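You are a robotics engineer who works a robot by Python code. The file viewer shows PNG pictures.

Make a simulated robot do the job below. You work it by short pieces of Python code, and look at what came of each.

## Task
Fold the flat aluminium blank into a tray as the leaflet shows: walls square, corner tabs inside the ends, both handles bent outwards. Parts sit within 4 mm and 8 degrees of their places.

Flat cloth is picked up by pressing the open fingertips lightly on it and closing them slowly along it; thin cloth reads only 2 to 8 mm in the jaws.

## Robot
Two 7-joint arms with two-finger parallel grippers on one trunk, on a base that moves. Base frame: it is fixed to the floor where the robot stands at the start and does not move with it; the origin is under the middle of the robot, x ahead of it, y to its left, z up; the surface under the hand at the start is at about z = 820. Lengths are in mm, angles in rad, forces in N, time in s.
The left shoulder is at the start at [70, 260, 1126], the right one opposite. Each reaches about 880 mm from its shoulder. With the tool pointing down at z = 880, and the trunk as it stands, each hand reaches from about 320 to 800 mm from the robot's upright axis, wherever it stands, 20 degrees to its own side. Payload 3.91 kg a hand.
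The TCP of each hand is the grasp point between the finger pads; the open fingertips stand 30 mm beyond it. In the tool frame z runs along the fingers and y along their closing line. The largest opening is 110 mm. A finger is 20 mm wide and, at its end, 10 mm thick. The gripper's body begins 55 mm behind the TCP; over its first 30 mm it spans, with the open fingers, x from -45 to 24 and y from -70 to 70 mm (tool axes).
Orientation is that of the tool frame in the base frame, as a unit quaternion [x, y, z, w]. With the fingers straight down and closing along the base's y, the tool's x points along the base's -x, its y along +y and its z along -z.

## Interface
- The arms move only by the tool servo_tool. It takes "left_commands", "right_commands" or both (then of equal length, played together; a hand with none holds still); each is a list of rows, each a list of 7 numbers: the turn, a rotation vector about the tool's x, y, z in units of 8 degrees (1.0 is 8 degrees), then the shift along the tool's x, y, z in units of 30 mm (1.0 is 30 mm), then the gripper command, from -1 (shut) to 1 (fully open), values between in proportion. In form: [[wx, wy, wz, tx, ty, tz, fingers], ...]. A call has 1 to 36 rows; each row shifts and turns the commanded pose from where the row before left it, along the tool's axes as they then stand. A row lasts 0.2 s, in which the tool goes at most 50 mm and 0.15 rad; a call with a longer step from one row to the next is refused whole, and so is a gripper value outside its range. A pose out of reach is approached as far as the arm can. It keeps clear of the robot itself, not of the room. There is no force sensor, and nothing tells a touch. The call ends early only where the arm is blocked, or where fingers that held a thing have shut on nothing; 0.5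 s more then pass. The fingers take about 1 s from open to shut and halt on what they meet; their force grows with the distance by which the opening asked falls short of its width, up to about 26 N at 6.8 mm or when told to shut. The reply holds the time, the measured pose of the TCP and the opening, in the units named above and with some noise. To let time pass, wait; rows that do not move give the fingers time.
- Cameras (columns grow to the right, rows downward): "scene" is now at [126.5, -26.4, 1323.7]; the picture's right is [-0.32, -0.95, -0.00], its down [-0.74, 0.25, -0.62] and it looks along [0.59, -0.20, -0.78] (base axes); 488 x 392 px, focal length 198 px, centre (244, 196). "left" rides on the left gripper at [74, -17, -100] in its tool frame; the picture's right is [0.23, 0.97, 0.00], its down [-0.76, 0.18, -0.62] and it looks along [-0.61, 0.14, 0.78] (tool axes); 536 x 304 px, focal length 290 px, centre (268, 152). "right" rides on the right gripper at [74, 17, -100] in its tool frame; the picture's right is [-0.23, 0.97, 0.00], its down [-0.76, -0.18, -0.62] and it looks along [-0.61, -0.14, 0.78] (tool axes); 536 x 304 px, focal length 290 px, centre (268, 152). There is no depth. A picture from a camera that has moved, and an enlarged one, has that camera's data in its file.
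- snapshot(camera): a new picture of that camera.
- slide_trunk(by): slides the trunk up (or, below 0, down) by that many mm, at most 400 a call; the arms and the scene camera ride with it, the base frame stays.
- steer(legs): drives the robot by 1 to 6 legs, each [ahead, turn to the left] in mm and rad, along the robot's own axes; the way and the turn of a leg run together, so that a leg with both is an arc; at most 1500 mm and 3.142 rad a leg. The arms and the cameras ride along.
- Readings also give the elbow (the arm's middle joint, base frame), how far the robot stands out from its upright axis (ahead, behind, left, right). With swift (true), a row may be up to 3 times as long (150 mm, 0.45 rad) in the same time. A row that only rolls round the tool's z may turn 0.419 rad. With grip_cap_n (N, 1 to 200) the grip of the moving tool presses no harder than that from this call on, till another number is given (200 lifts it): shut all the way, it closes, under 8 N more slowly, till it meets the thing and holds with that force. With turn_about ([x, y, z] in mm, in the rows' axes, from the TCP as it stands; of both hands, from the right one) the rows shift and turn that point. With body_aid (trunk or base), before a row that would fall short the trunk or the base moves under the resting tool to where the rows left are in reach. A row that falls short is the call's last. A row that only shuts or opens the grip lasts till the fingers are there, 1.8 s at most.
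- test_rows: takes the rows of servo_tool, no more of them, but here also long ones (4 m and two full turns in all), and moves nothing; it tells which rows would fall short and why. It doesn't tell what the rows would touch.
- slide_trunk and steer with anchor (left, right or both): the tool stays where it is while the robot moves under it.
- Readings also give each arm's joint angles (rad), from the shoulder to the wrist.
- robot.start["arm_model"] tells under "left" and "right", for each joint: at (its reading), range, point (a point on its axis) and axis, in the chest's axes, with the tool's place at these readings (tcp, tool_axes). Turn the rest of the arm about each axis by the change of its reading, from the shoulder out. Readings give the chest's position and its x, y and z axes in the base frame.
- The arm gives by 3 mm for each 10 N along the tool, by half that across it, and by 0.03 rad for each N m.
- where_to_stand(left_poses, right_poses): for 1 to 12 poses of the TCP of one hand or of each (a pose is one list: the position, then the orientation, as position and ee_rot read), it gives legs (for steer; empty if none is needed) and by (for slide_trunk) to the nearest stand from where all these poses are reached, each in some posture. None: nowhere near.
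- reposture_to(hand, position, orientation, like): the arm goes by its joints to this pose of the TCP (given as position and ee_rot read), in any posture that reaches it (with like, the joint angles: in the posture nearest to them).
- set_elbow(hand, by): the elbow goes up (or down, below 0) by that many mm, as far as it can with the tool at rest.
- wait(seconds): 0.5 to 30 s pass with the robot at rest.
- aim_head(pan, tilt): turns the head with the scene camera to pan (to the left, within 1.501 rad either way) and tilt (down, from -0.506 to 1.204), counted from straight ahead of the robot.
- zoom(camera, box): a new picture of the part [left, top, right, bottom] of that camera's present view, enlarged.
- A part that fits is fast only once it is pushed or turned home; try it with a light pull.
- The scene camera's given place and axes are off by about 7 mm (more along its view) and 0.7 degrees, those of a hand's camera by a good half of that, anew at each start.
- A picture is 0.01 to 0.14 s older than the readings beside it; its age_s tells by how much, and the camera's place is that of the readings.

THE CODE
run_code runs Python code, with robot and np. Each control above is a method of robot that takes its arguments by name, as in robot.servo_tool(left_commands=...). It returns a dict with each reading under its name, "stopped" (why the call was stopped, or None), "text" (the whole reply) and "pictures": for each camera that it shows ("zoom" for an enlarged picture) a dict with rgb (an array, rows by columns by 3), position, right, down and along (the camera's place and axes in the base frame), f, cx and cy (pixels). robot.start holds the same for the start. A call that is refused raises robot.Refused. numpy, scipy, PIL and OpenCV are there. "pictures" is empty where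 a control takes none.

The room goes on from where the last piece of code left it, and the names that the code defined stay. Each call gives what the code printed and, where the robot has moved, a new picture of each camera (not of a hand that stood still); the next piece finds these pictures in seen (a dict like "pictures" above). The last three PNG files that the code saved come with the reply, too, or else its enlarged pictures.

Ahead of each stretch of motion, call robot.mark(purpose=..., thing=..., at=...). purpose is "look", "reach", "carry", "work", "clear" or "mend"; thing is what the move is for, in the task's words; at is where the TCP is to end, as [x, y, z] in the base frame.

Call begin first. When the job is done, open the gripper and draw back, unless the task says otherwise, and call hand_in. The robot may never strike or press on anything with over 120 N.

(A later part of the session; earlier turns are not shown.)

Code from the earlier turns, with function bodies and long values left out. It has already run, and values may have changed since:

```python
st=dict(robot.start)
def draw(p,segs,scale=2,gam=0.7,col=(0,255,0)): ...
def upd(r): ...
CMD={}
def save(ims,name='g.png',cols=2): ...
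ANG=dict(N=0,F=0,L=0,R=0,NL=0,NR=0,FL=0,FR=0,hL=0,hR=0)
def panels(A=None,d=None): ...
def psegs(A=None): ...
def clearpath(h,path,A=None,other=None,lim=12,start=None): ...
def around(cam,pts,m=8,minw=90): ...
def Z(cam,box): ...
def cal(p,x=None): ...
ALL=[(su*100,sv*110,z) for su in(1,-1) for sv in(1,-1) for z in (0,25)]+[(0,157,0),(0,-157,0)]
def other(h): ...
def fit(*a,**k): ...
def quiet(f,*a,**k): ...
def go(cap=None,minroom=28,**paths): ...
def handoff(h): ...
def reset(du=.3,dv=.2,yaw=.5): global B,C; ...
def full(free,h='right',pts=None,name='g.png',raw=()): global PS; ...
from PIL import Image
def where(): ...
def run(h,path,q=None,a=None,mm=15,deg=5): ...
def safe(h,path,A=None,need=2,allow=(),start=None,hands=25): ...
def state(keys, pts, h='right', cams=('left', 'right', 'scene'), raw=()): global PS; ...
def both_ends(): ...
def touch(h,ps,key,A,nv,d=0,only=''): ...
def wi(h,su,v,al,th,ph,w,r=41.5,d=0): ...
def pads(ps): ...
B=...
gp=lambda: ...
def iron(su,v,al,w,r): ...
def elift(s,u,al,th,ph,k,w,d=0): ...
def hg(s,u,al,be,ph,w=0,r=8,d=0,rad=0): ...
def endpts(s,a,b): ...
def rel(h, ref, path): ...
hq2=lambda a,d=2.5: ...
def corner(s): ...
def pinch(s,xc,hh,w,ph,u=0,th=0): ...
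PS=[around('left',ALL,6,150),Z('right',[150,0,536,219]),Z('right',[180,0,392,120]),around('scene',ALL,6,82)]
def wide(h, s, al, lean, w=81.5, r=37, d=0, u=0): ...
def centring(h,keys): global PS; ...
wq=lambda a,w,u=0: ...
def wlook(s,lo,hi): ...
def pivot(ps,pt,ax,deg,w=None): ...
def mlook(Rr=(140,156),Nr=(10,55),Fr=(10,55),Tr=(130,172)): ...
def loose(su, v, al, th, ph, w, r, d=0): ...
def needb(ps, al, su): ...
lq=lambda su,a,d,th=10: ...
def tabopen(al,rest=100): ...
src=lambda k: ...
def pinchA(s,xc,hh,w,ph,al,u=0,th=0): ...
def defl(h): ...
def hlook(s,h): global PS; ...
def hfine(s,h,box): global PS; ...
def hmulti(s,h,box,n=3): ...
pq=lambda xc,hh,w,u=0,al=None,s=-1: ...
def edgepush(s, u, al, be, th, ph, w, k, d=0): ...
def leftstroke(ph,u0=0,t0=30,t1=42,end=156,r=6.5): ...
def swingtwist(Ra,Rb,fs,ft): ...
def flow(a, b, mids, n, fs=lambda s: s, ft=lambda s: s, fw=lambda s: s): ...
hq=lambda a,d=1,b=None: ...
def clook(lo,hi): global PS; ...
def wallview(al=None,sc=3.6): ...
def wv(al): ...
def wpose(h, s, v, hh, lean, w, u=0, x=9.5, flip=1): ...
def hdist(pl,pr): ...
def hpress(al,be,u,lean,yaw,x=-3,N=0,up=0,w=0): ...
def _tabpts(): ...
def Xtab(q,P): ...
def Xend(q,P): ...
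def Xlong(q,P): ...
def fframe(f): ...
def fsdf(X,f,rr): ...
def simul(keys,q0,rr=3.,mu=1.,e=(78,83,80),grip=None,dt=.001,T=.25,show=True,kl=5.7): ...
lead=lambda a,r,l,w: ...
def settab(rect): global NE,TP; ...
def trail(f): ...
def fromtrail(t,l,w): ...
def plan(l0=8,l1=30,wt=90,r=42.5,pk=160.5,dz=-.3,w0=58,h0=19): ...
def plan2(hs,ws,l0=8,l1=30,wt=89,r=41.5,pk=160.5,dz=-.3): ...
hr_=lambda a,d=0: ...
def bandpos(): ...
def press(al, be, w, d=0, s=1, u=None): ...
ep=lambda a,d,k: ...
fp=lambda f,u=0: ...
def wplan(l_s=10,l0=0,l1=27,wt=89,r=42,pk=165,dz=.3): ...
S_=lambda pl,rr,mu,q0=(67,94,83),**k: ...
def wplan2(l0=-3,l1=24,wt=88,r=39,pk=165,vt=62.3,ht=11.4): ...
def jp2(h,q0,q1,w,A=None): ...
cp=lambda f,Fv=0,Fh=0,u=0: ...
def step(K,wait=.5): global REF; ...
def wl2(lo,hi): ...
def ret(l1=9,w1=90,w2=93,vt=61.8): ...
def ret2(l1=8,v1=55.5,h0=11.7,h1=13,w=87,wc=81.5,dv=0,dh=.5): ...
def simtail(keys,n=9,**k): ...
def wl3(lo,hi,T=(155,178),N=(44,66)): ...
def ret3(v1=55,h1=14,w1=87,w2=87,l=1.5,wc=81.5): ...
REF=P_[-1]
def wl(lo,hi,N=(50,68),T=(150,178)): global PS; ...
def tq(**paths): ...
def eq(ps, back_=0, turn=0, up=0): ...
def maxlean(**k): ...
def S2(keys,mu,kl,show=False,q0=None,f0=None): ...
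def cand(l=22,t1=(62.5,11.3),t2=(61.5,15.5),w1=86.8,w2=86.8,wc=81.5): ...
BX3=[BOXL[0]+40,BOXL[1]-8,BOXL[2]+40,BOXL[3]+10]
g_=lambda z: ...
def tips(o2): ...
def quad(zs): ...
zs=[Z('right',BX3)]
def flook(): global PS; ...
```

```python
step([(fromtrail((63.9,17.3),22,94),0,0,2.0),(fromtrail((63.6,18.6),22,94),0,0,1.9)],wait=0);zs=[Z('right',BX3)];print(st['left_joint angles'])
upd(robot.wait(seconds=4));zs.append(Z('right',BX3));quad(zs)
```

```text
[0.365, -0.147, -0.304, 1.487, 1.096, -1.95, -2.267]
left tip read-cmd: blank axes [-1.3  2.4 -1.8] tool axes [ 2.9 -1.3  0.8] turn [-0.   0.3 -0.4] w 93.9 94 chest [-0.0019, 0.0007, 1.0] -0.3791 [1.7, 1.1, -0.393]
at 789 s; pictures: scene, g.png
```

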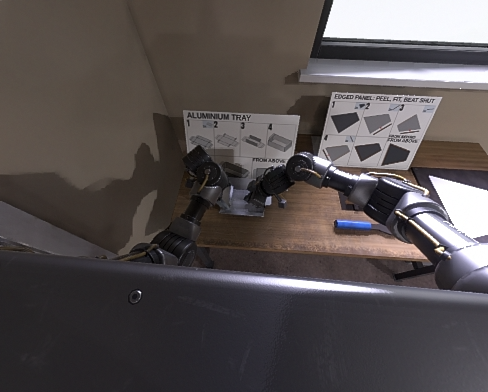

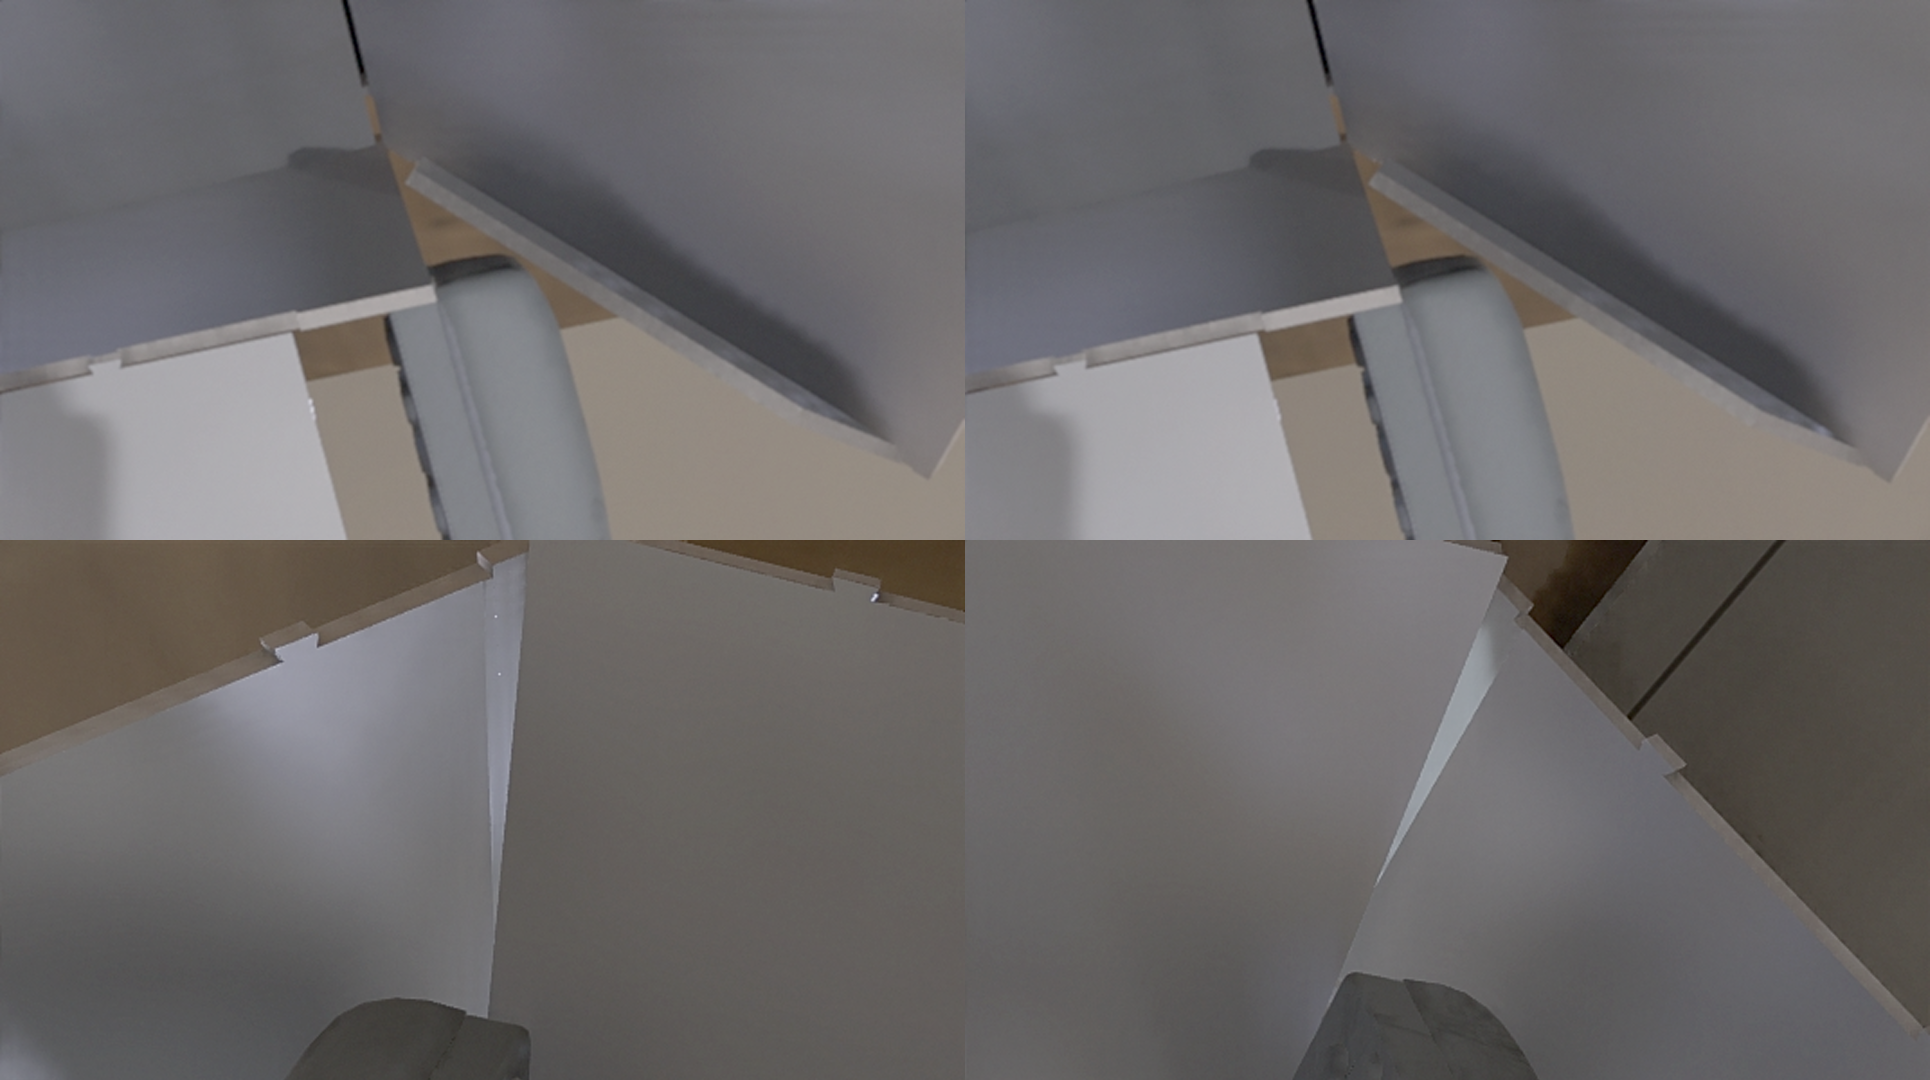

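```python
KB=[(fromtrail((63.8,19.6),21.5,83),0,0,1.1),(fromtrail((64,20.4),21,83),0,0,.6),(lead(143,45,19,83),0,0,.4),(lead(138,44,17,83),0,0,.3),(lead(133,43,15,83),0,0,.3)]
print([np.round(k[0],1).tolist() for k in KB])
step(KB,wait=.5);print(st['left_joint angles'],st['left_gripper_width'])
o=state({'L':(128,146),'NL':(135,165),'FL':(135,165),'N':(44,66),'F':(44,66)},endpts(1,135,76),'left',raw=('left','right','scene'));tips(o)
```

```text
[[46.1, 26.6, 21.5, 83.0], [46.3, 27.2, 21.0, 83.0], [48.6, 26.9, 19.0, 83.0], [51.9, 29.2, 17.0, 83.0], [55.3, 31.2, 15.0, 83.0]]
[0.387, -0.058, -0.476, 1.527, 1.072, -1.984, -2.1] 83.7
scan L [(134.0, 0.537)]
scan NL [(147.0, 0.68), (144.0, 0.66), (150.0, 0.632)]
scan FL [(146.0, 0.184), (143.0, 0.182), (151.0, 0.179)]
scan N [(56.0, 0.735), (45.0, 0.274)]
scan F [(55.0, 0.558), (46.0, 0.335)]
(array([11.1,  1.2, -0.3]), -0.6) {'L': 134.8, 'NL': 150.8, 'FL': 150.2, 'N': 56.0, 'F': 54.6} hand off [-2.03  1.19 -1.49] t None
lead [-1.5 56.2 30. ] wall if touching 134.2 trail [-1.5 74.6 25.1]
at 791 s; pictures: scene, left, g.png
```

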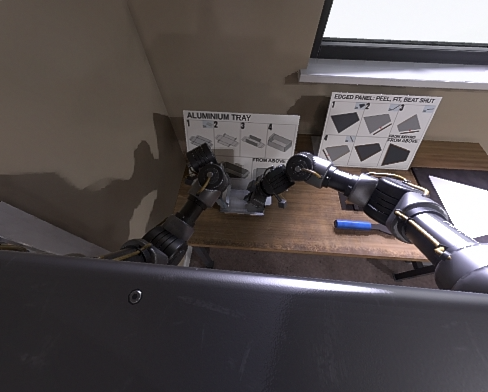

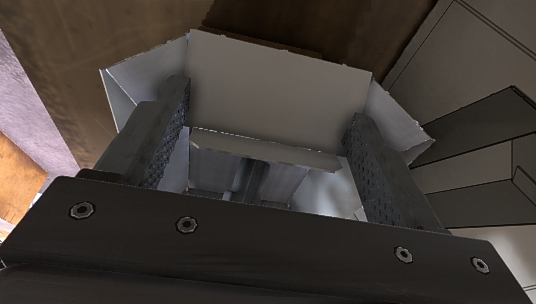

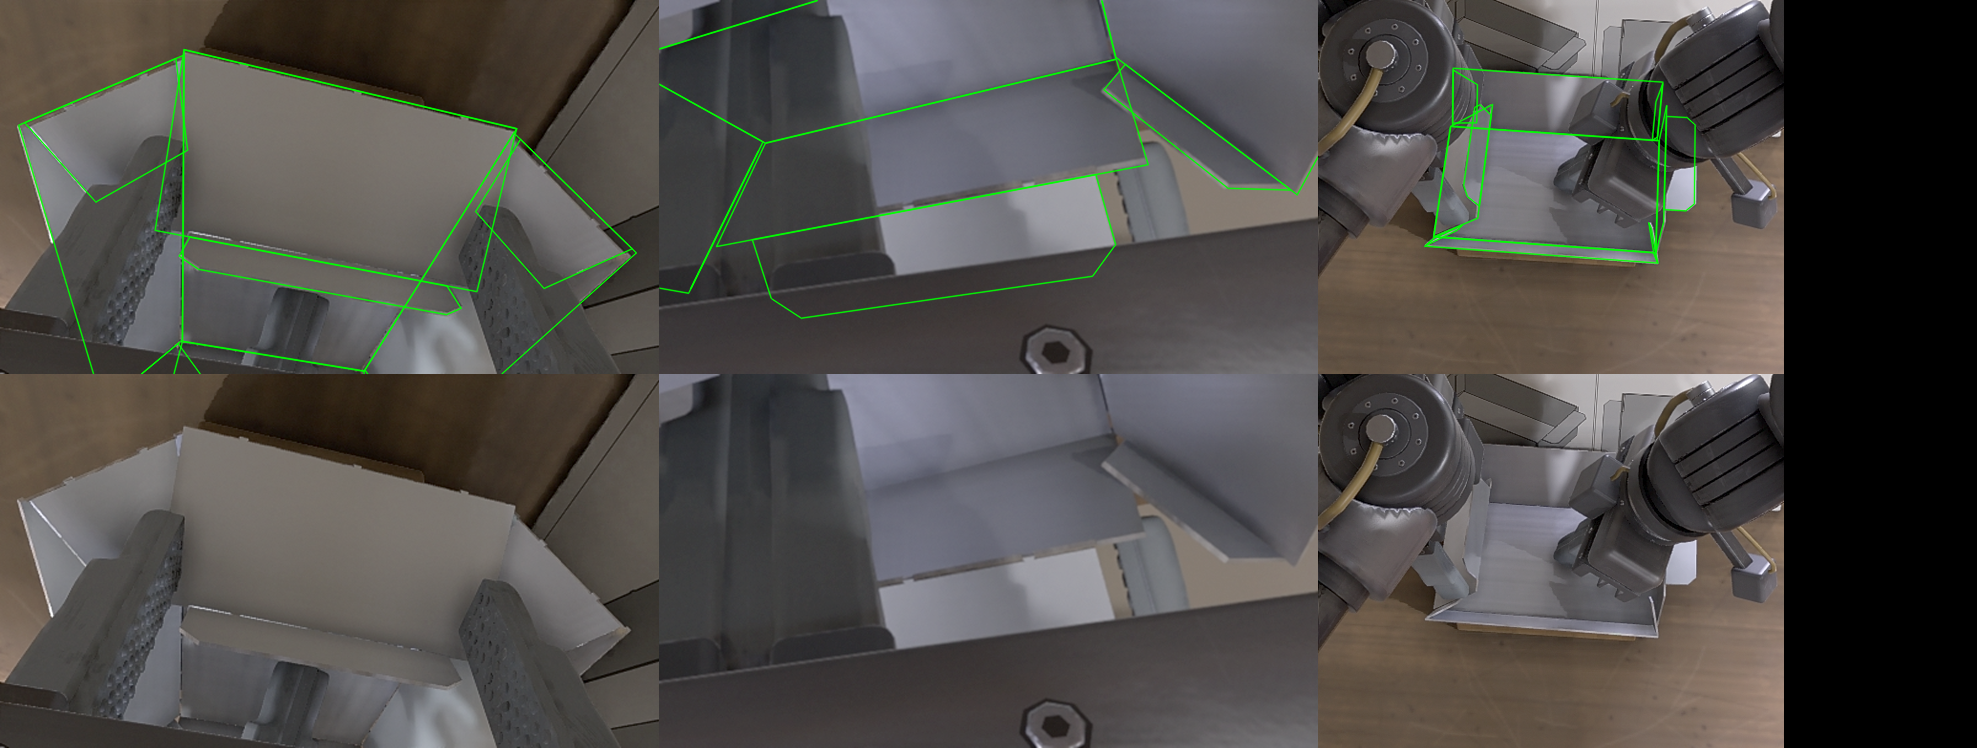

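```python
KB=[(lead(a,r_,l,83),0,0,1.5) for a,r_,l in ((126,42,13),(118,41,11),(110,40,10),(103,39.5,9),(97,39,8),(92,39,8),(87,39,8),(82,39,8))]
print(tq(left=rel('left',REF,[cp(*k) for k in KB[1::3]])))
step(KB,wait=1);print(st['left_joint angles'],st['left_gripper_width'])
o=state({'L':(82,104),'NL':(88,118),'FL':(88,118),'N':(55,72),'F':(55,72)},endpts(1,90,76),'left',raw=('left','right','scene'));tips(o)
```

```text
every row is in reach
[0.384, 0.03, -0.524, 1.609, 0.878, -2.012, -1.887] 83.8
scan L [(97.0, 0.772), (84.0, 0.311), (87.0, 0.251)]
scan NL [(101.0, 0.489), (97.0, 0.458), (116.0, 0.191)]
scan FL [(99.0, 0.35), (92.0, 0.337), (103.0, 0.222)]
scan N [(65.0, 0.516), (67.0, 0.439)]
scan F [(65.0, 0.404)]
(array([10.1, -0.3, -0.3]), -0.8) {'L': 96.0, 'NL': 103.6, 'FL': 97.8, 'N': 67.1, 'F': 66.4} hand off [-4.45 -0.45 -1.93] t None
lead [-2.1 91.  36.2] wall if touching 78.8 trail [ -2.3 109.8  33.5]
at 794 s; pictures: scene, left, g.png
```

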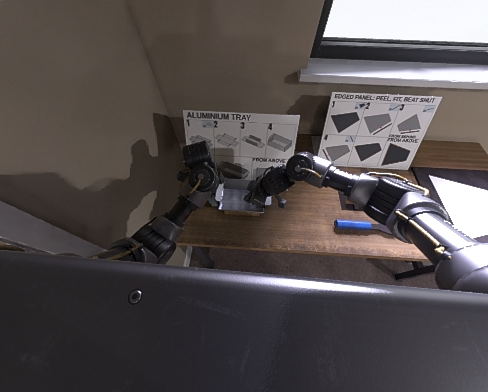

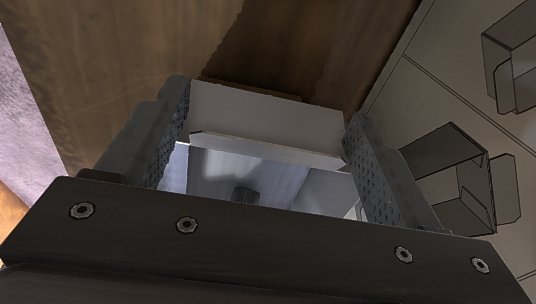

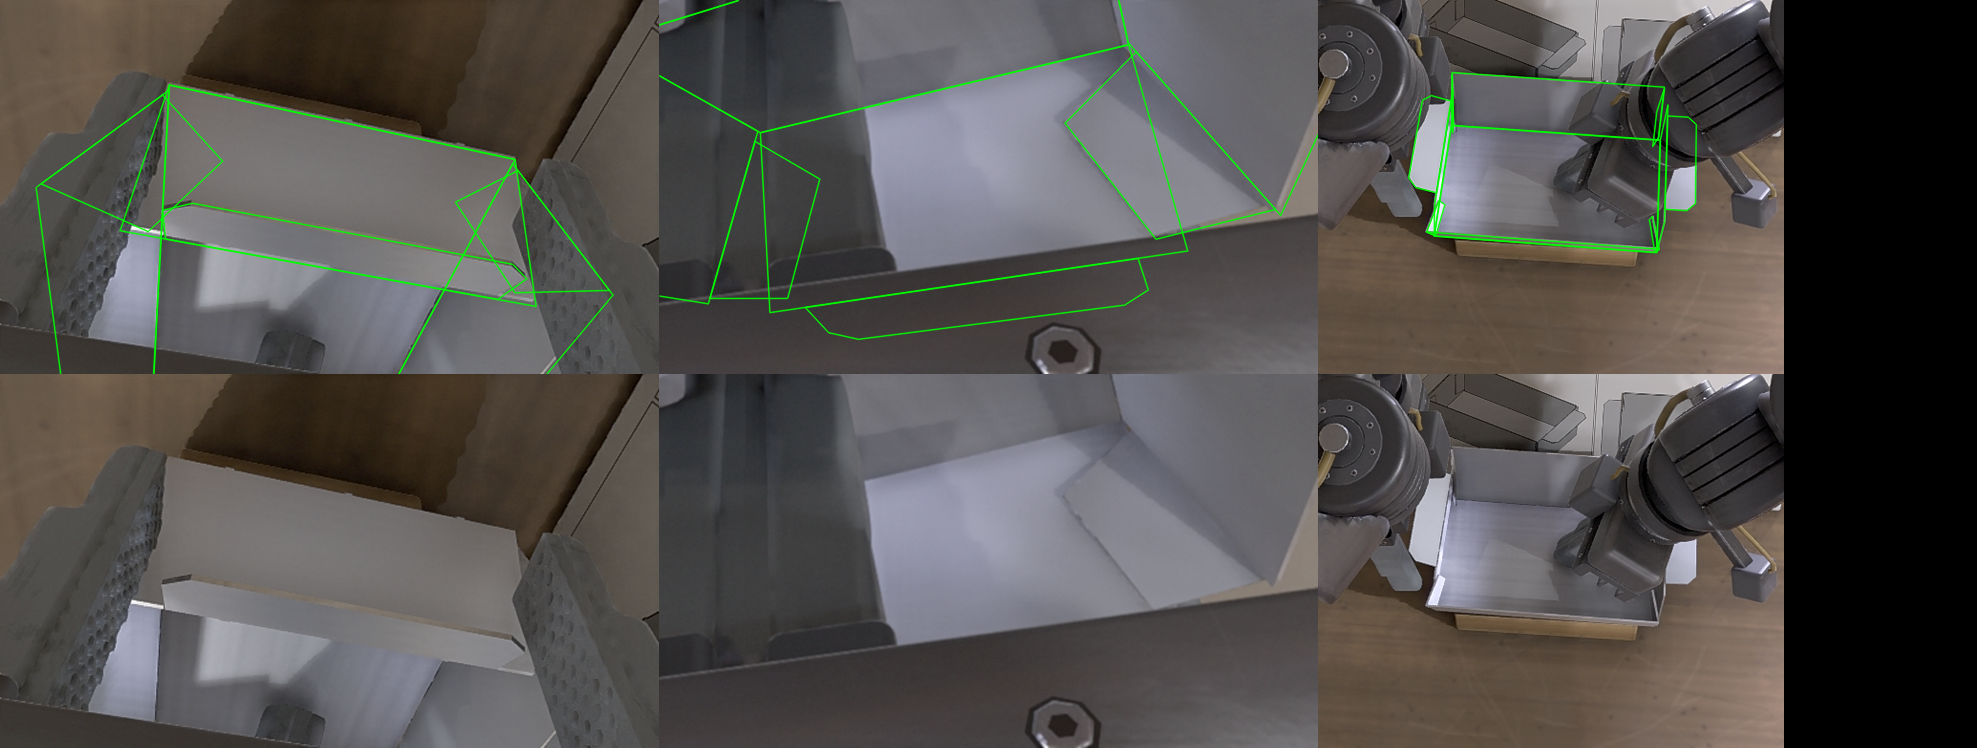

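```python
robot.mark(purpose='reach',thing='left handle: press it level',at=fp((96,62,6,40))[0].tolist())
r=upd(robot.slide_trunk(by=58,anchor='both'));print(r['stopped'],st['left_joint angles'],st['chest position'],st['chest axes'][2],st['t']);defl('left');defl('right')
o=full(('L','hL','N','F','NL','FL'),'left',list(endpts(1,94,76)));print(where(),{k:round(v,1) for k,v in ANG.items()});im0=np.array(Image.open('g.png'))
o2,ims=centring('left',('L','hL'));save([im0,np.hstack(ims)],'g.png',1);tips(o2)
```

```text
None [0.325, -0.072, -0.389, 1.454, 0.883, -1.813, -2.028] [-2.5, 0.2, 1419.1] [-0.0019, 0.0003, 1.0] 795.6
left tip read-cmd: blank axes [-4.8 -0.6 -3. ] tool axes [-0.2 -4.8  3. ] turn [-0.2 -0.  -0.3] w 83.8 83 chest [-0.0019, 0.0003, 1.0] -0.3791 [1.7, 1.1, -0.393]
right tip read-cmd: blank axes [ 0.4 -0.1  7.7] tool axes [-3.7 -0.5 -6.8] turn [ 0.3 -0.6 -0. ] w 0.0 0 chest [-0.0019, 0.0003, 1.0] -0.3791 [1.7, 1.1, -0.393]
fit n=77 rms 0.55 shift [ 0.07  0.07 -0.04 -0.    0.    0.03] {'L': '96.1+-1.0', 'hL': '71.6+-2.3', 'N': '67.2+-0.7', 'F': '65.9+-1.2', 'NL': '102.4+-1.7', 'FL': '100.7+-1.9'}
   left 21 [ 0.03  0.68 -1.27 -0.02  0.03  0.  ]
   right 5 [-0.16 -0.24  0.23  0.01 -0.02 -0.  ]
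   scene 51 [ 0.06  0.02 -0.01 -0.05  0.09  0.03]
   from start [10.31 -0.29 -0.34] -0.72
left true tip - commanded [[-4.74 -0.19 -1.59]]
(array([10.3, -0.3, -0.3]), -0.7) {'N': 67.2, 'F': 65.9, 'L': 96.1, 'R': 88.9, 'NL': 102.4, 'NR': 104.1, 'FL': 100.7, 'FR': 103.0, 'hL': 71.6, 'hR': 87.8}
{'L': 95.4, 'hL': 69.6} true tip middle [ -2.6 100.8  35.3] off [-4.7 -0.  -1.4] w 83.8
lead [-2.5 91.3 36.7] wall if touching 78.4 trail [ -2.7 110.2  34. ]
at 796 s; pictures: scene, g.png
```

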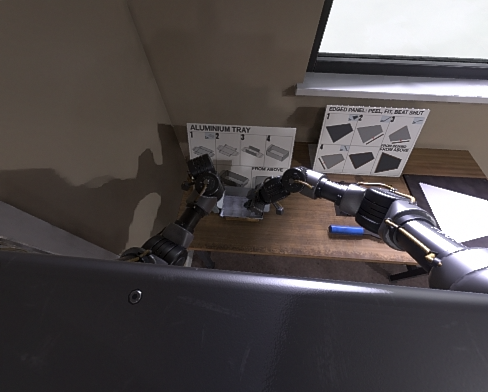

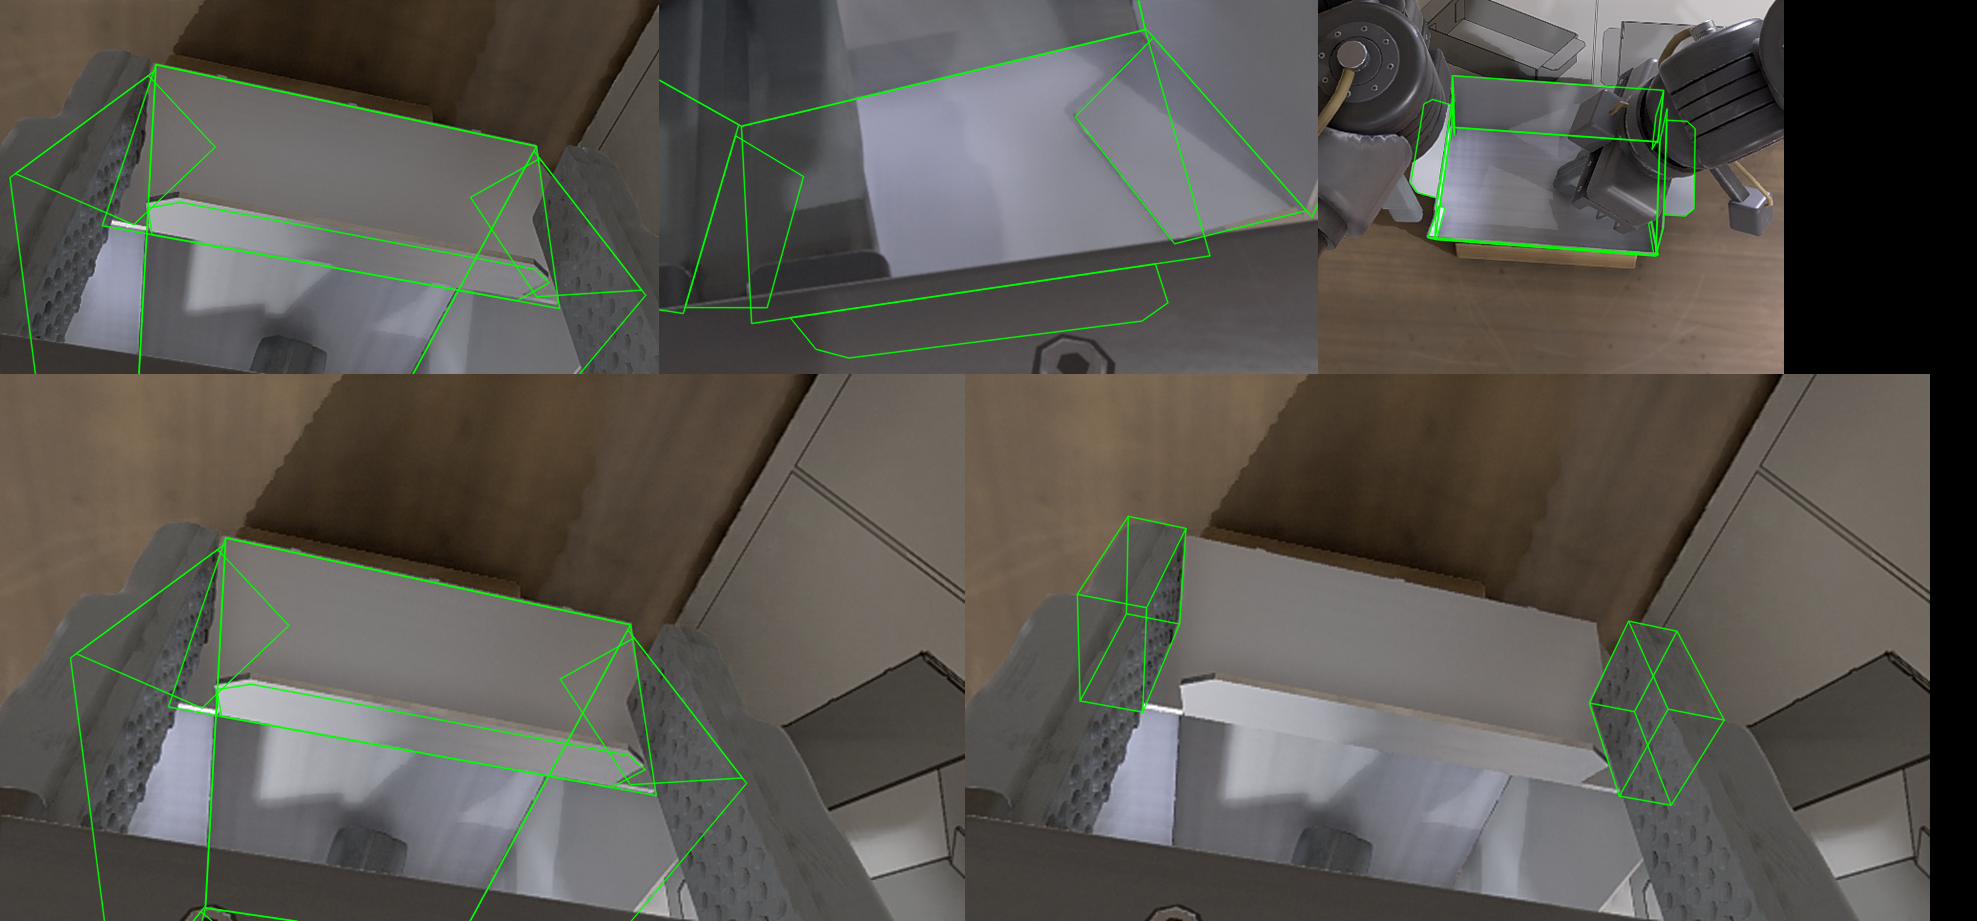

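```python
CMD['left']=(CMD['left'][0]+B@np.array([-4.6,-.2,-2.2]),CMD['left'][1]);ANG.update(L=96,hL=73)
pL=[fp((95,42,7.5,88),-.5),fp((97,53,6.5,88),0),fp((96.5,63,5.5,88),0),fp((95,65,5,44)),fp((94.2,64.5,4.5,44)),fp((94,63,4,44))]
print(clearpath('left',pL,None,other('left')),run('left',pL))
go(left=pL);defl('left');print(st['left_joint angles'])
o=full(('L','hL'),'left',list(endpts(1,94,76)),raw=('left','right','scene'));tips(o)
```

```text
{'tip+1:hL': 3.7, 'tip-1:hL': 3.7} (0.08, 92.0, array([ 0.38,  0.02, -0.55,  1.51,  0.88, -1.92, -1.89]))
left tip read-cmd: blank axes [2.3 0.8 0.9] tool axes [ 0.7  2.3 -1. ] turn [ 0.  -0.1 -0.4] w 43.8 44 chest [-0.0019, 0.0002, 1.0] -0.3792 [1.7, 1.1, -0.393]
[0.379, 0.012, -0.541, 1.515, 0.866, -1.922, -1.883]
fit n=94 rms 0.71 shift [-0.09 -0.06  0.04  0.    0.   -0.04] {'L': '96.1+-0.8', 'hL': '72.0+-2.5'}
   left 26 [-0.35 -0.63  0.55  0.02  0.03 -0.03]
   right 6 [-0.32  0.23  0.18 -0.01 -0.02  0.  ]
   scene 62 [ 0.01  0.02  0.02 -0.03  0.03  0.05]
   from start [10.72  0.82 -0.26] -0.62
left true tip - commanded [[2.01 0.82 0.08]]
lead [ 1.8 93.7 63.1] wall if touching 81.2 trail [  1.7 112.7  61.7]
at 797 s; pictures: scene, left, g.png
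```

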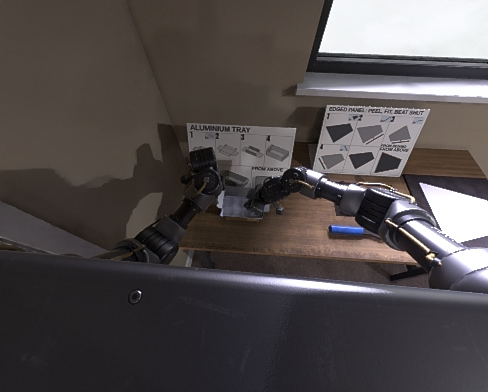

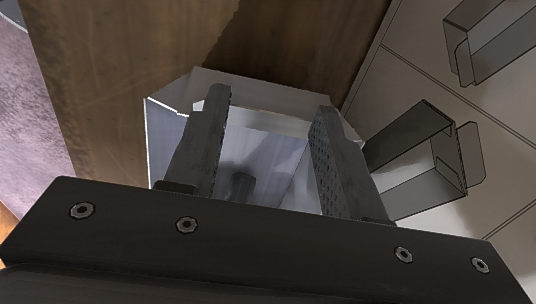

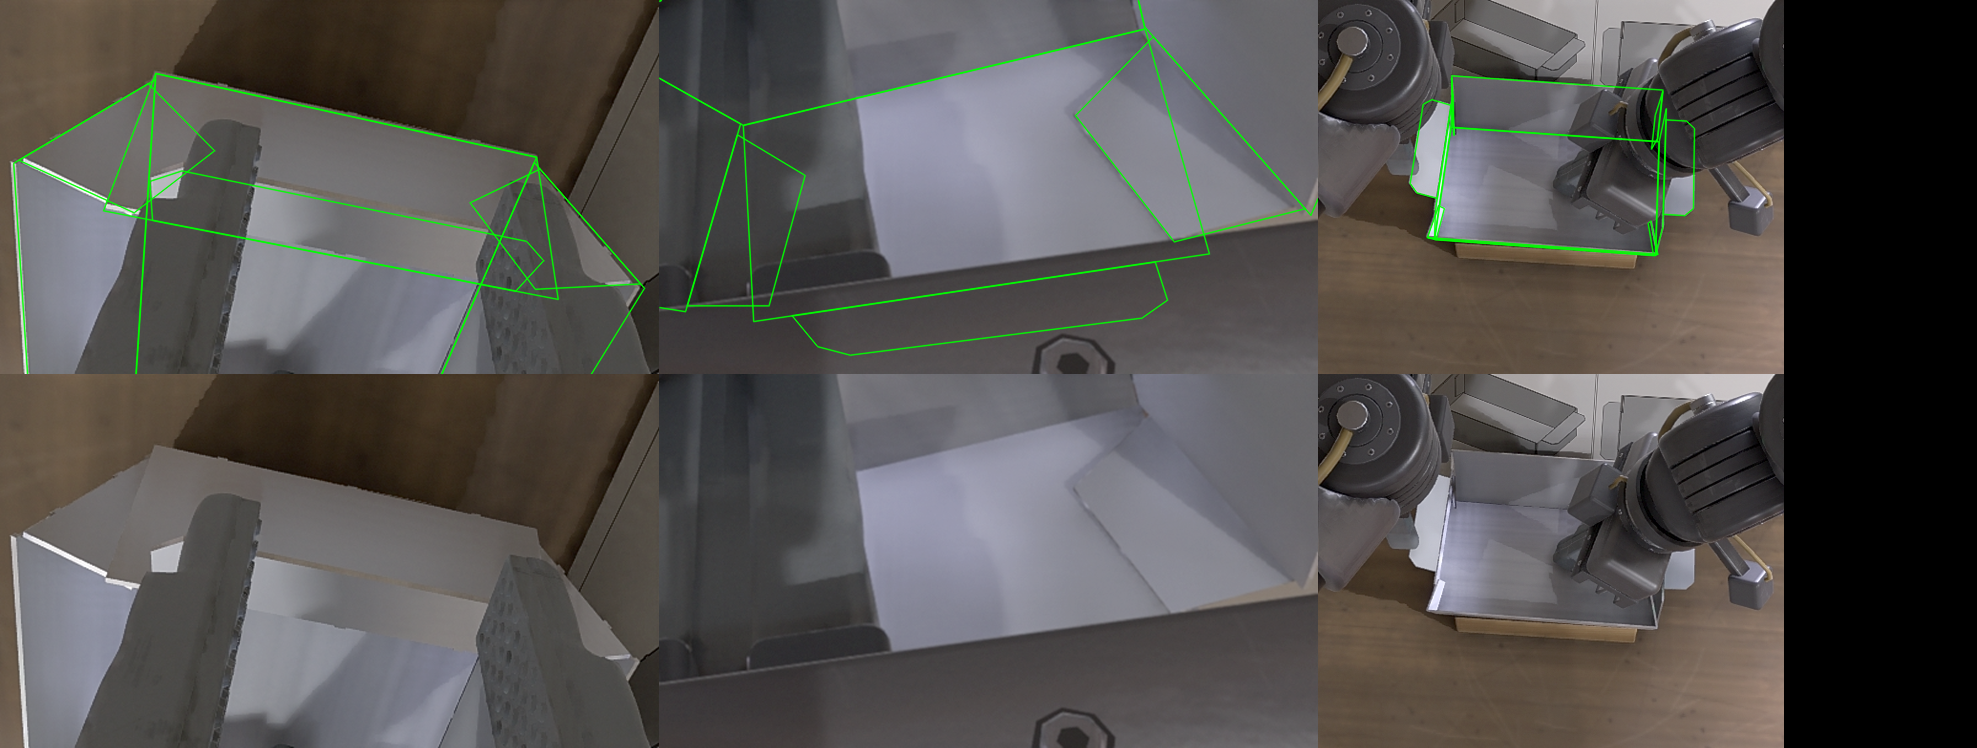

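```python
CMD['left']=(CMD['left'][0]+B@np.array([1.8,.8,.2]),CMD['left'][1])
hp_=lambda v,h:fp((v,h,4,44))
pL=[hp_(93.5,60),hp_(94,57.5),hp_(96,53.5),hp_(98,49.5),hp_(98.8,45.5),hp_(98.6,42),hp_(97.6,39)]
robot.mark(purpose='work',thing='left handle: press it level',at=pL[-1][0].tolist())
go(left=pL);upd(robot.wait(seconds=1));defl('left')
o=state({'L':(82,102),'hL':(100,135)},endpts(1,91,110),'left',raw=('left','right','scene'));tips(o)
```

```text
left tip read-cmd: blank axes [-0.9  1.   1.1] tool axes [ 0.9 -0.9 -1.2] turn [ 0.  -0.1 -0.2] w 43.8 44 chest [-0.0021, 0.0004, 1.0] -0.3792 [1.7, 1.1, -0.393]
scan L [(88.0, 0.438), (90.0, 0.415), (95.0, 0.275)]
scan hL [(129.0, 0.487), (102.0, 0.184)]
(array([10.7,  2.9, -0.3]), -0.3) {'L': 90.6, 'hL': 125.1} hand off [-0.49  0.36  0.42] t None
lead [ 0.  95.9 39.4] wall if touching 72.9 trail [  0.1 114.8  38.1]
at 800 s; pictures: scene, left, g.png
```

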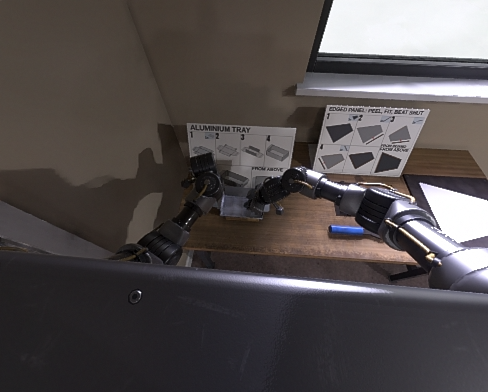

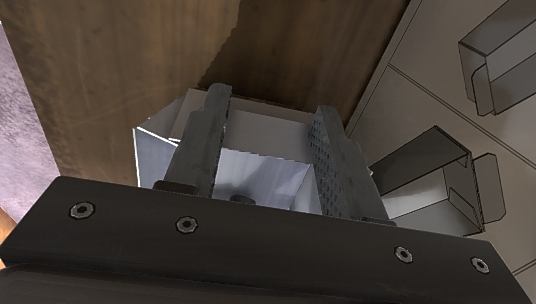

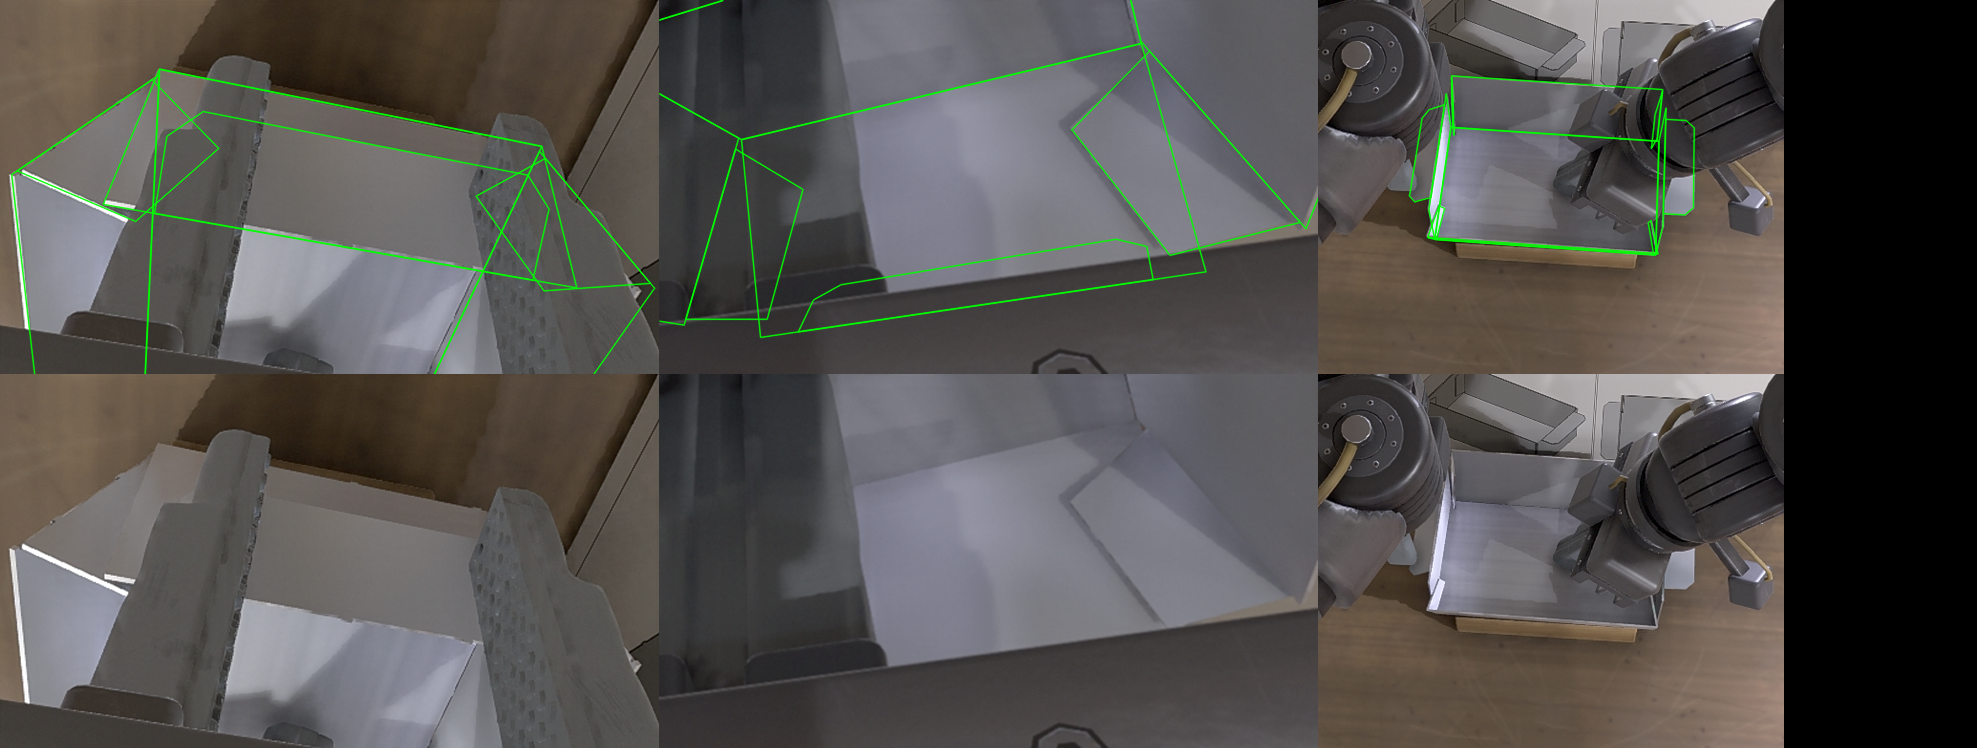

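```python
reset(10.7,.8,-.6);upd(robot.wait(seconds=8))
pL=[hp_(98.7,42),hp_(99.5,45.5),hp_(100,49),hp_(100,53),hp_(99,58)]
p2=[fp((90,62,3,70)),fp((76,63,2,70)),fp((62,62.5,1,70)),fp((53,59,0,70))]
print(clearpath('left',p2,dict(L=90,hL=85),other('left'),start=pL[-1]),run('left',pL+p2))
robot.mark(purpose='reach',thing='left corner tabs: lay them against the end wall',at=fp((53,28,0,70))[0].tolist())
go(left=rel('left',hp_(97.6,39),pL+p2));ANG.update(L=90,hL=87)
o=state({'L':(84,97),'hL':(76,98),'NL':(92,110),'FL':(92,110)},endpts(1,90,88),'left',raw=('left','right','scene'));tips(o)
```

```text
{'tip+1:hL': 6.6, 'tip-1:hL': 6.6, 'tip+1:L': 11.5, 'tip-1:L': 11.5} (0.09, 91.0, array([ 0.43, -0.03, -0.68,  1.44,  0.85, -1.9 , -1.75]))
scan L [(92.0, 0.42)]
scan hL [(84.0, 0.336), (82.0, 0.325), (94.0, 0.166)]
scan NL [(104.0, 0.821), (100.0, 0.717)]
scan FL [(102.0, 0.262), (99.0, 0.17), (108.0, 0.156)]
(array([10.2,  0.6, -0.3]), -1.0) {'L': 92.9, 'hL': 87.8, 'NL': 102.1, 'FL': 103.4} hand off [ 0.24 -0.54  0.23] t None
lead [ 0.5 52.7 59.2] wall if touching 118.5 trail [ 0.3 71.7 59.2]
at 810 s; pictures: scene, left, g.png
```

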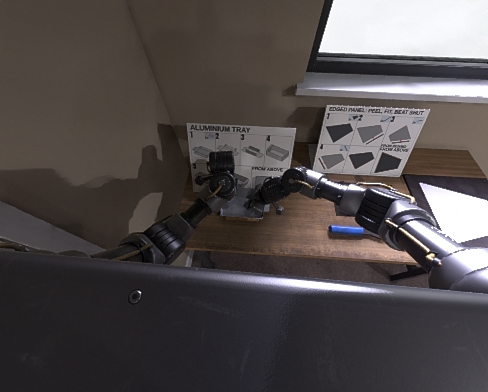

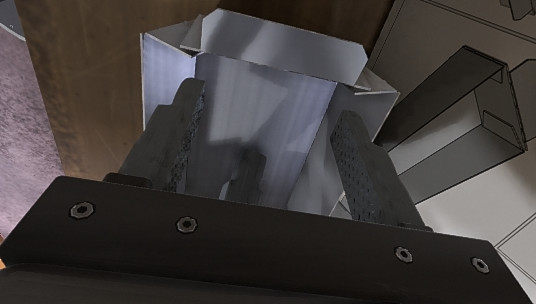

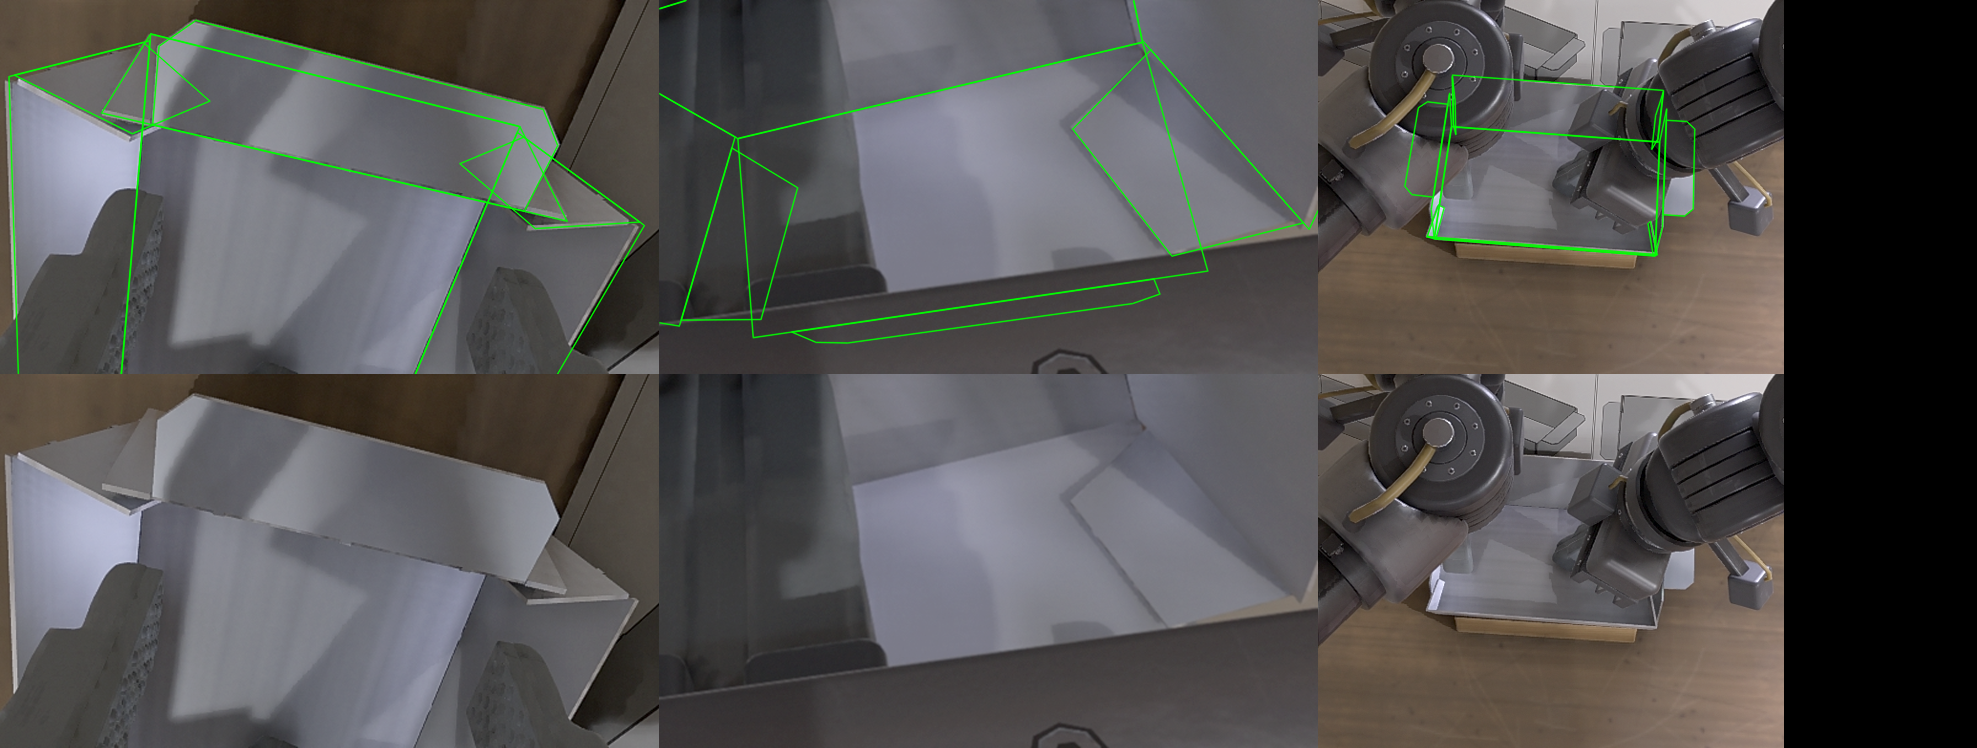

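```python
CMD['left']=(CMD['left'][0]+B@(.8*o),CMD['left'][1])
tb=lambda v,h:fp((v,h,0,70))
pL=[tb(53,50),tb(53,40),tb(53.5,32),tb(55.5,29)];safe('left',pL,need=.5,hands=22);print(run('left',pL+[tb(62,29)]))
go(left=pL)
pL=[tb(58,28.5),tb(60,28.5),tb(61.3,28.5),tb(62.2,28.5)]
robot.mark(purpose='work',thing='left corner tabs: lay them against the end wall',at=pL[-1][0].tolist())
go(left=pL);defl('left');ANG.update(L=90,NL=91,FL=91)
o=state({'L':(85,95),'hL':(78,96),'NL':(84,98),'FL':(84,98)},endpts(1,90,88),'left',raw=('left','right','scene'));tips(o)
```

```text
left {'tip+1:FL': 1.1, 'tip+1:L': 5.8, 'tip+1:hL': 5.8, 'tip-1:NL': 1.6, 'tip-1:L': 5.8, 'tip-1:hL': 5.8, 'bump:other': 35, 'fin+1:FL': 9.7, 'fin+1:L': 8.8, 'fin+1:hL': 8.8, 'fin-1:NL': 9.8, 'fin-1:L': 8.8, 'fin-1:hL': 8.8}
(0.14, 118.0, array([ 0.38, -0.06, -0.59,  1.37,  0.81, -1.79, -1.8 ]))
left tip read-cmd: blank axes [-2.   1.1  1.3] tool axes [ 1.1 -2.  -1.3] turn [ 0.1 -0.1 -0.1] w 70.0 70 chest [-0.0018, 0.0003, 1.0] -0.3791 [1.7, 1.1, -0.393]
scan L [(90.0, 0.348)]
scan hL [(86.0, 0.066), (83.0, 0.064)]
scan NL [(91.0, 0.685)]
scan FL [(89.0, 0.306), (94.0, 0.196), (96.0, 0.184)]
(array([10.5,  0.3, -0.3]), -0.5) {'L': 100.6, 'hL': 99.0, 'NL': 83.3, 'FL': 90.2} hand off [-1.62  1.4   1.85] t None
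lead [-1.4 63.8 30.4] wall if touching 124.9 trail [-1.3 82.8 30.3]
at 813 s; pictures: scene, left, g.png
```

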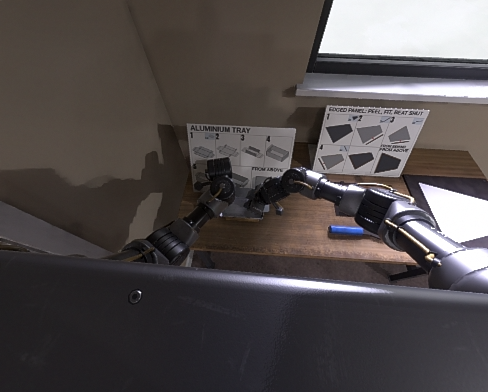

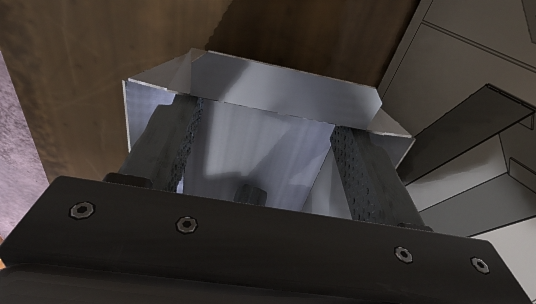

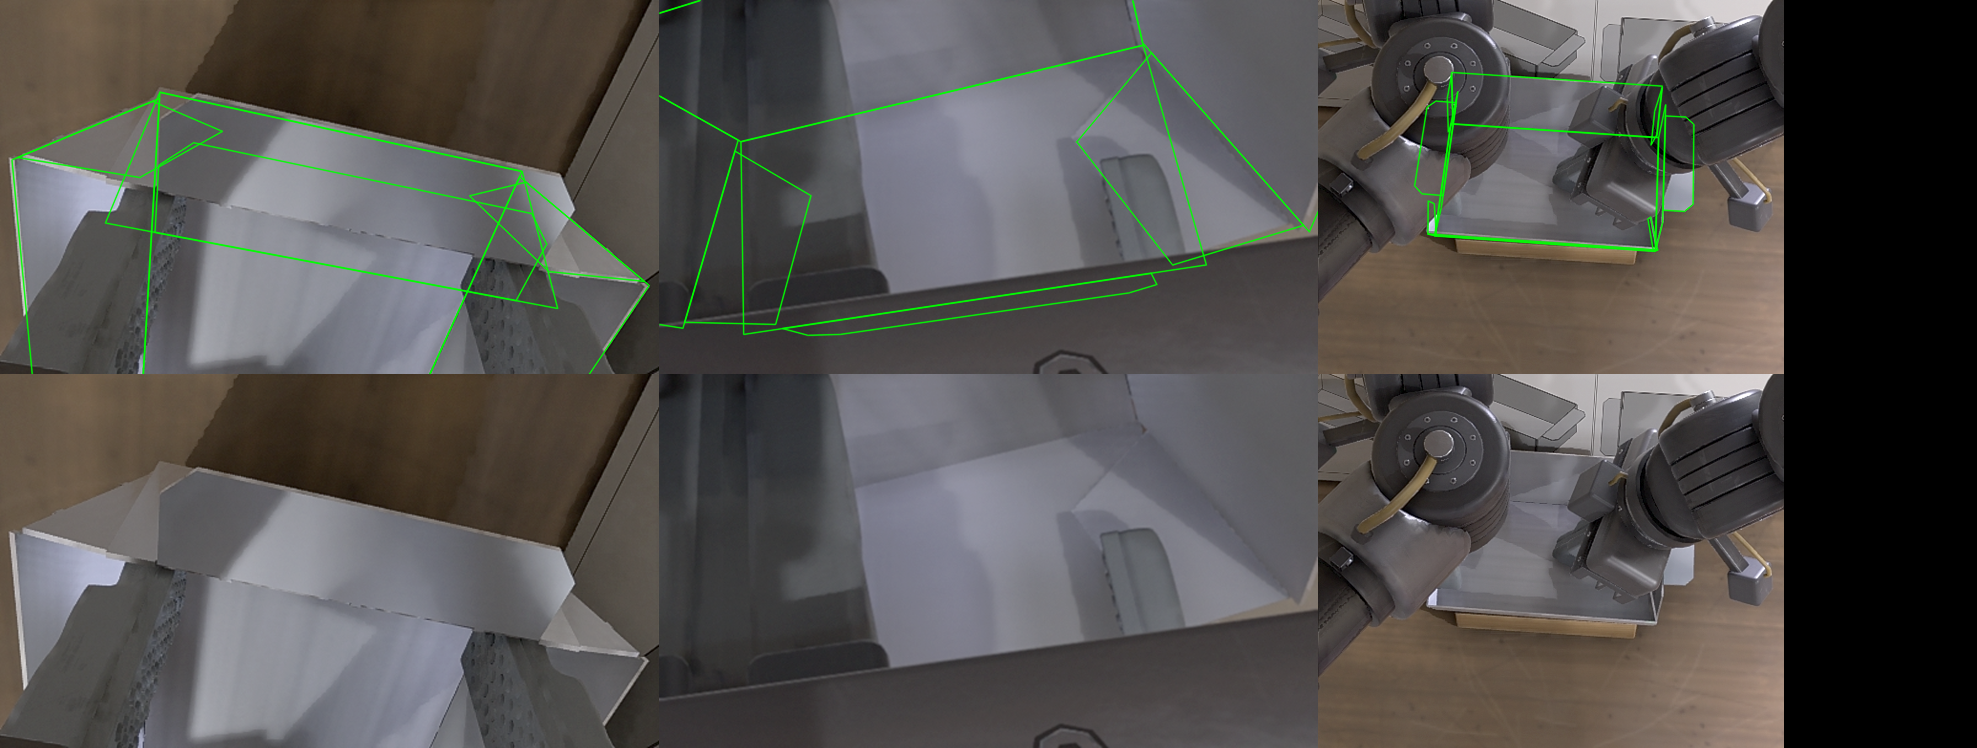

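```python
reset(10.5,.5,-.7);ANG.update(L=90,hL=87,NL=91,FL=90,N=67,F=66)
def hfit(h,box,keys,sc=3.6,rng=((3,2,1.5),(1.5,1,.8))):
    global PS
    PS=[Z(h,box)];PS[0]['sig']=2.5
    quiet(fit,PS,(),move=False,rng_mm=(3,2,1.5)) if False else None
    for r_ in rng[:-1]: quiet(fit,PS,keys,move=False,rng_mm=r_)
    fit(PS,keys,move=False,rng_mm=rng[-1]);o=quiet(handoff,h);save([draw(cal(PS[0]),psegs(),sc,gam=.7)],'g.png',1);return o
o=hfit('left',[100,10,440,203],('L','hL','NL','FL','N','F'));tips(o)
```

```text
fit n=46 rms 0.55 shift [-0.   -0.   -0.    0.    0.01 -0.  ] {'L': '89.3+-0.7', 'hL': '82.6+-3.0', 'NL': '83.8+-1.8', 'FL': '89.7+-2.3', 'N': '67.3+-0.5', 'F': '67.0+-1.1'}
   left 46 [ 0.28  0.05 -0.2  -0.03  0.08  0.01]
   from start [10.5  0.5 -0.3] -0.71
lead [-1.5 63.5 30. ] wall if touching 125.6 trail [-1.5 82.5 30. ]
at 813 s; pictures: g.png
```

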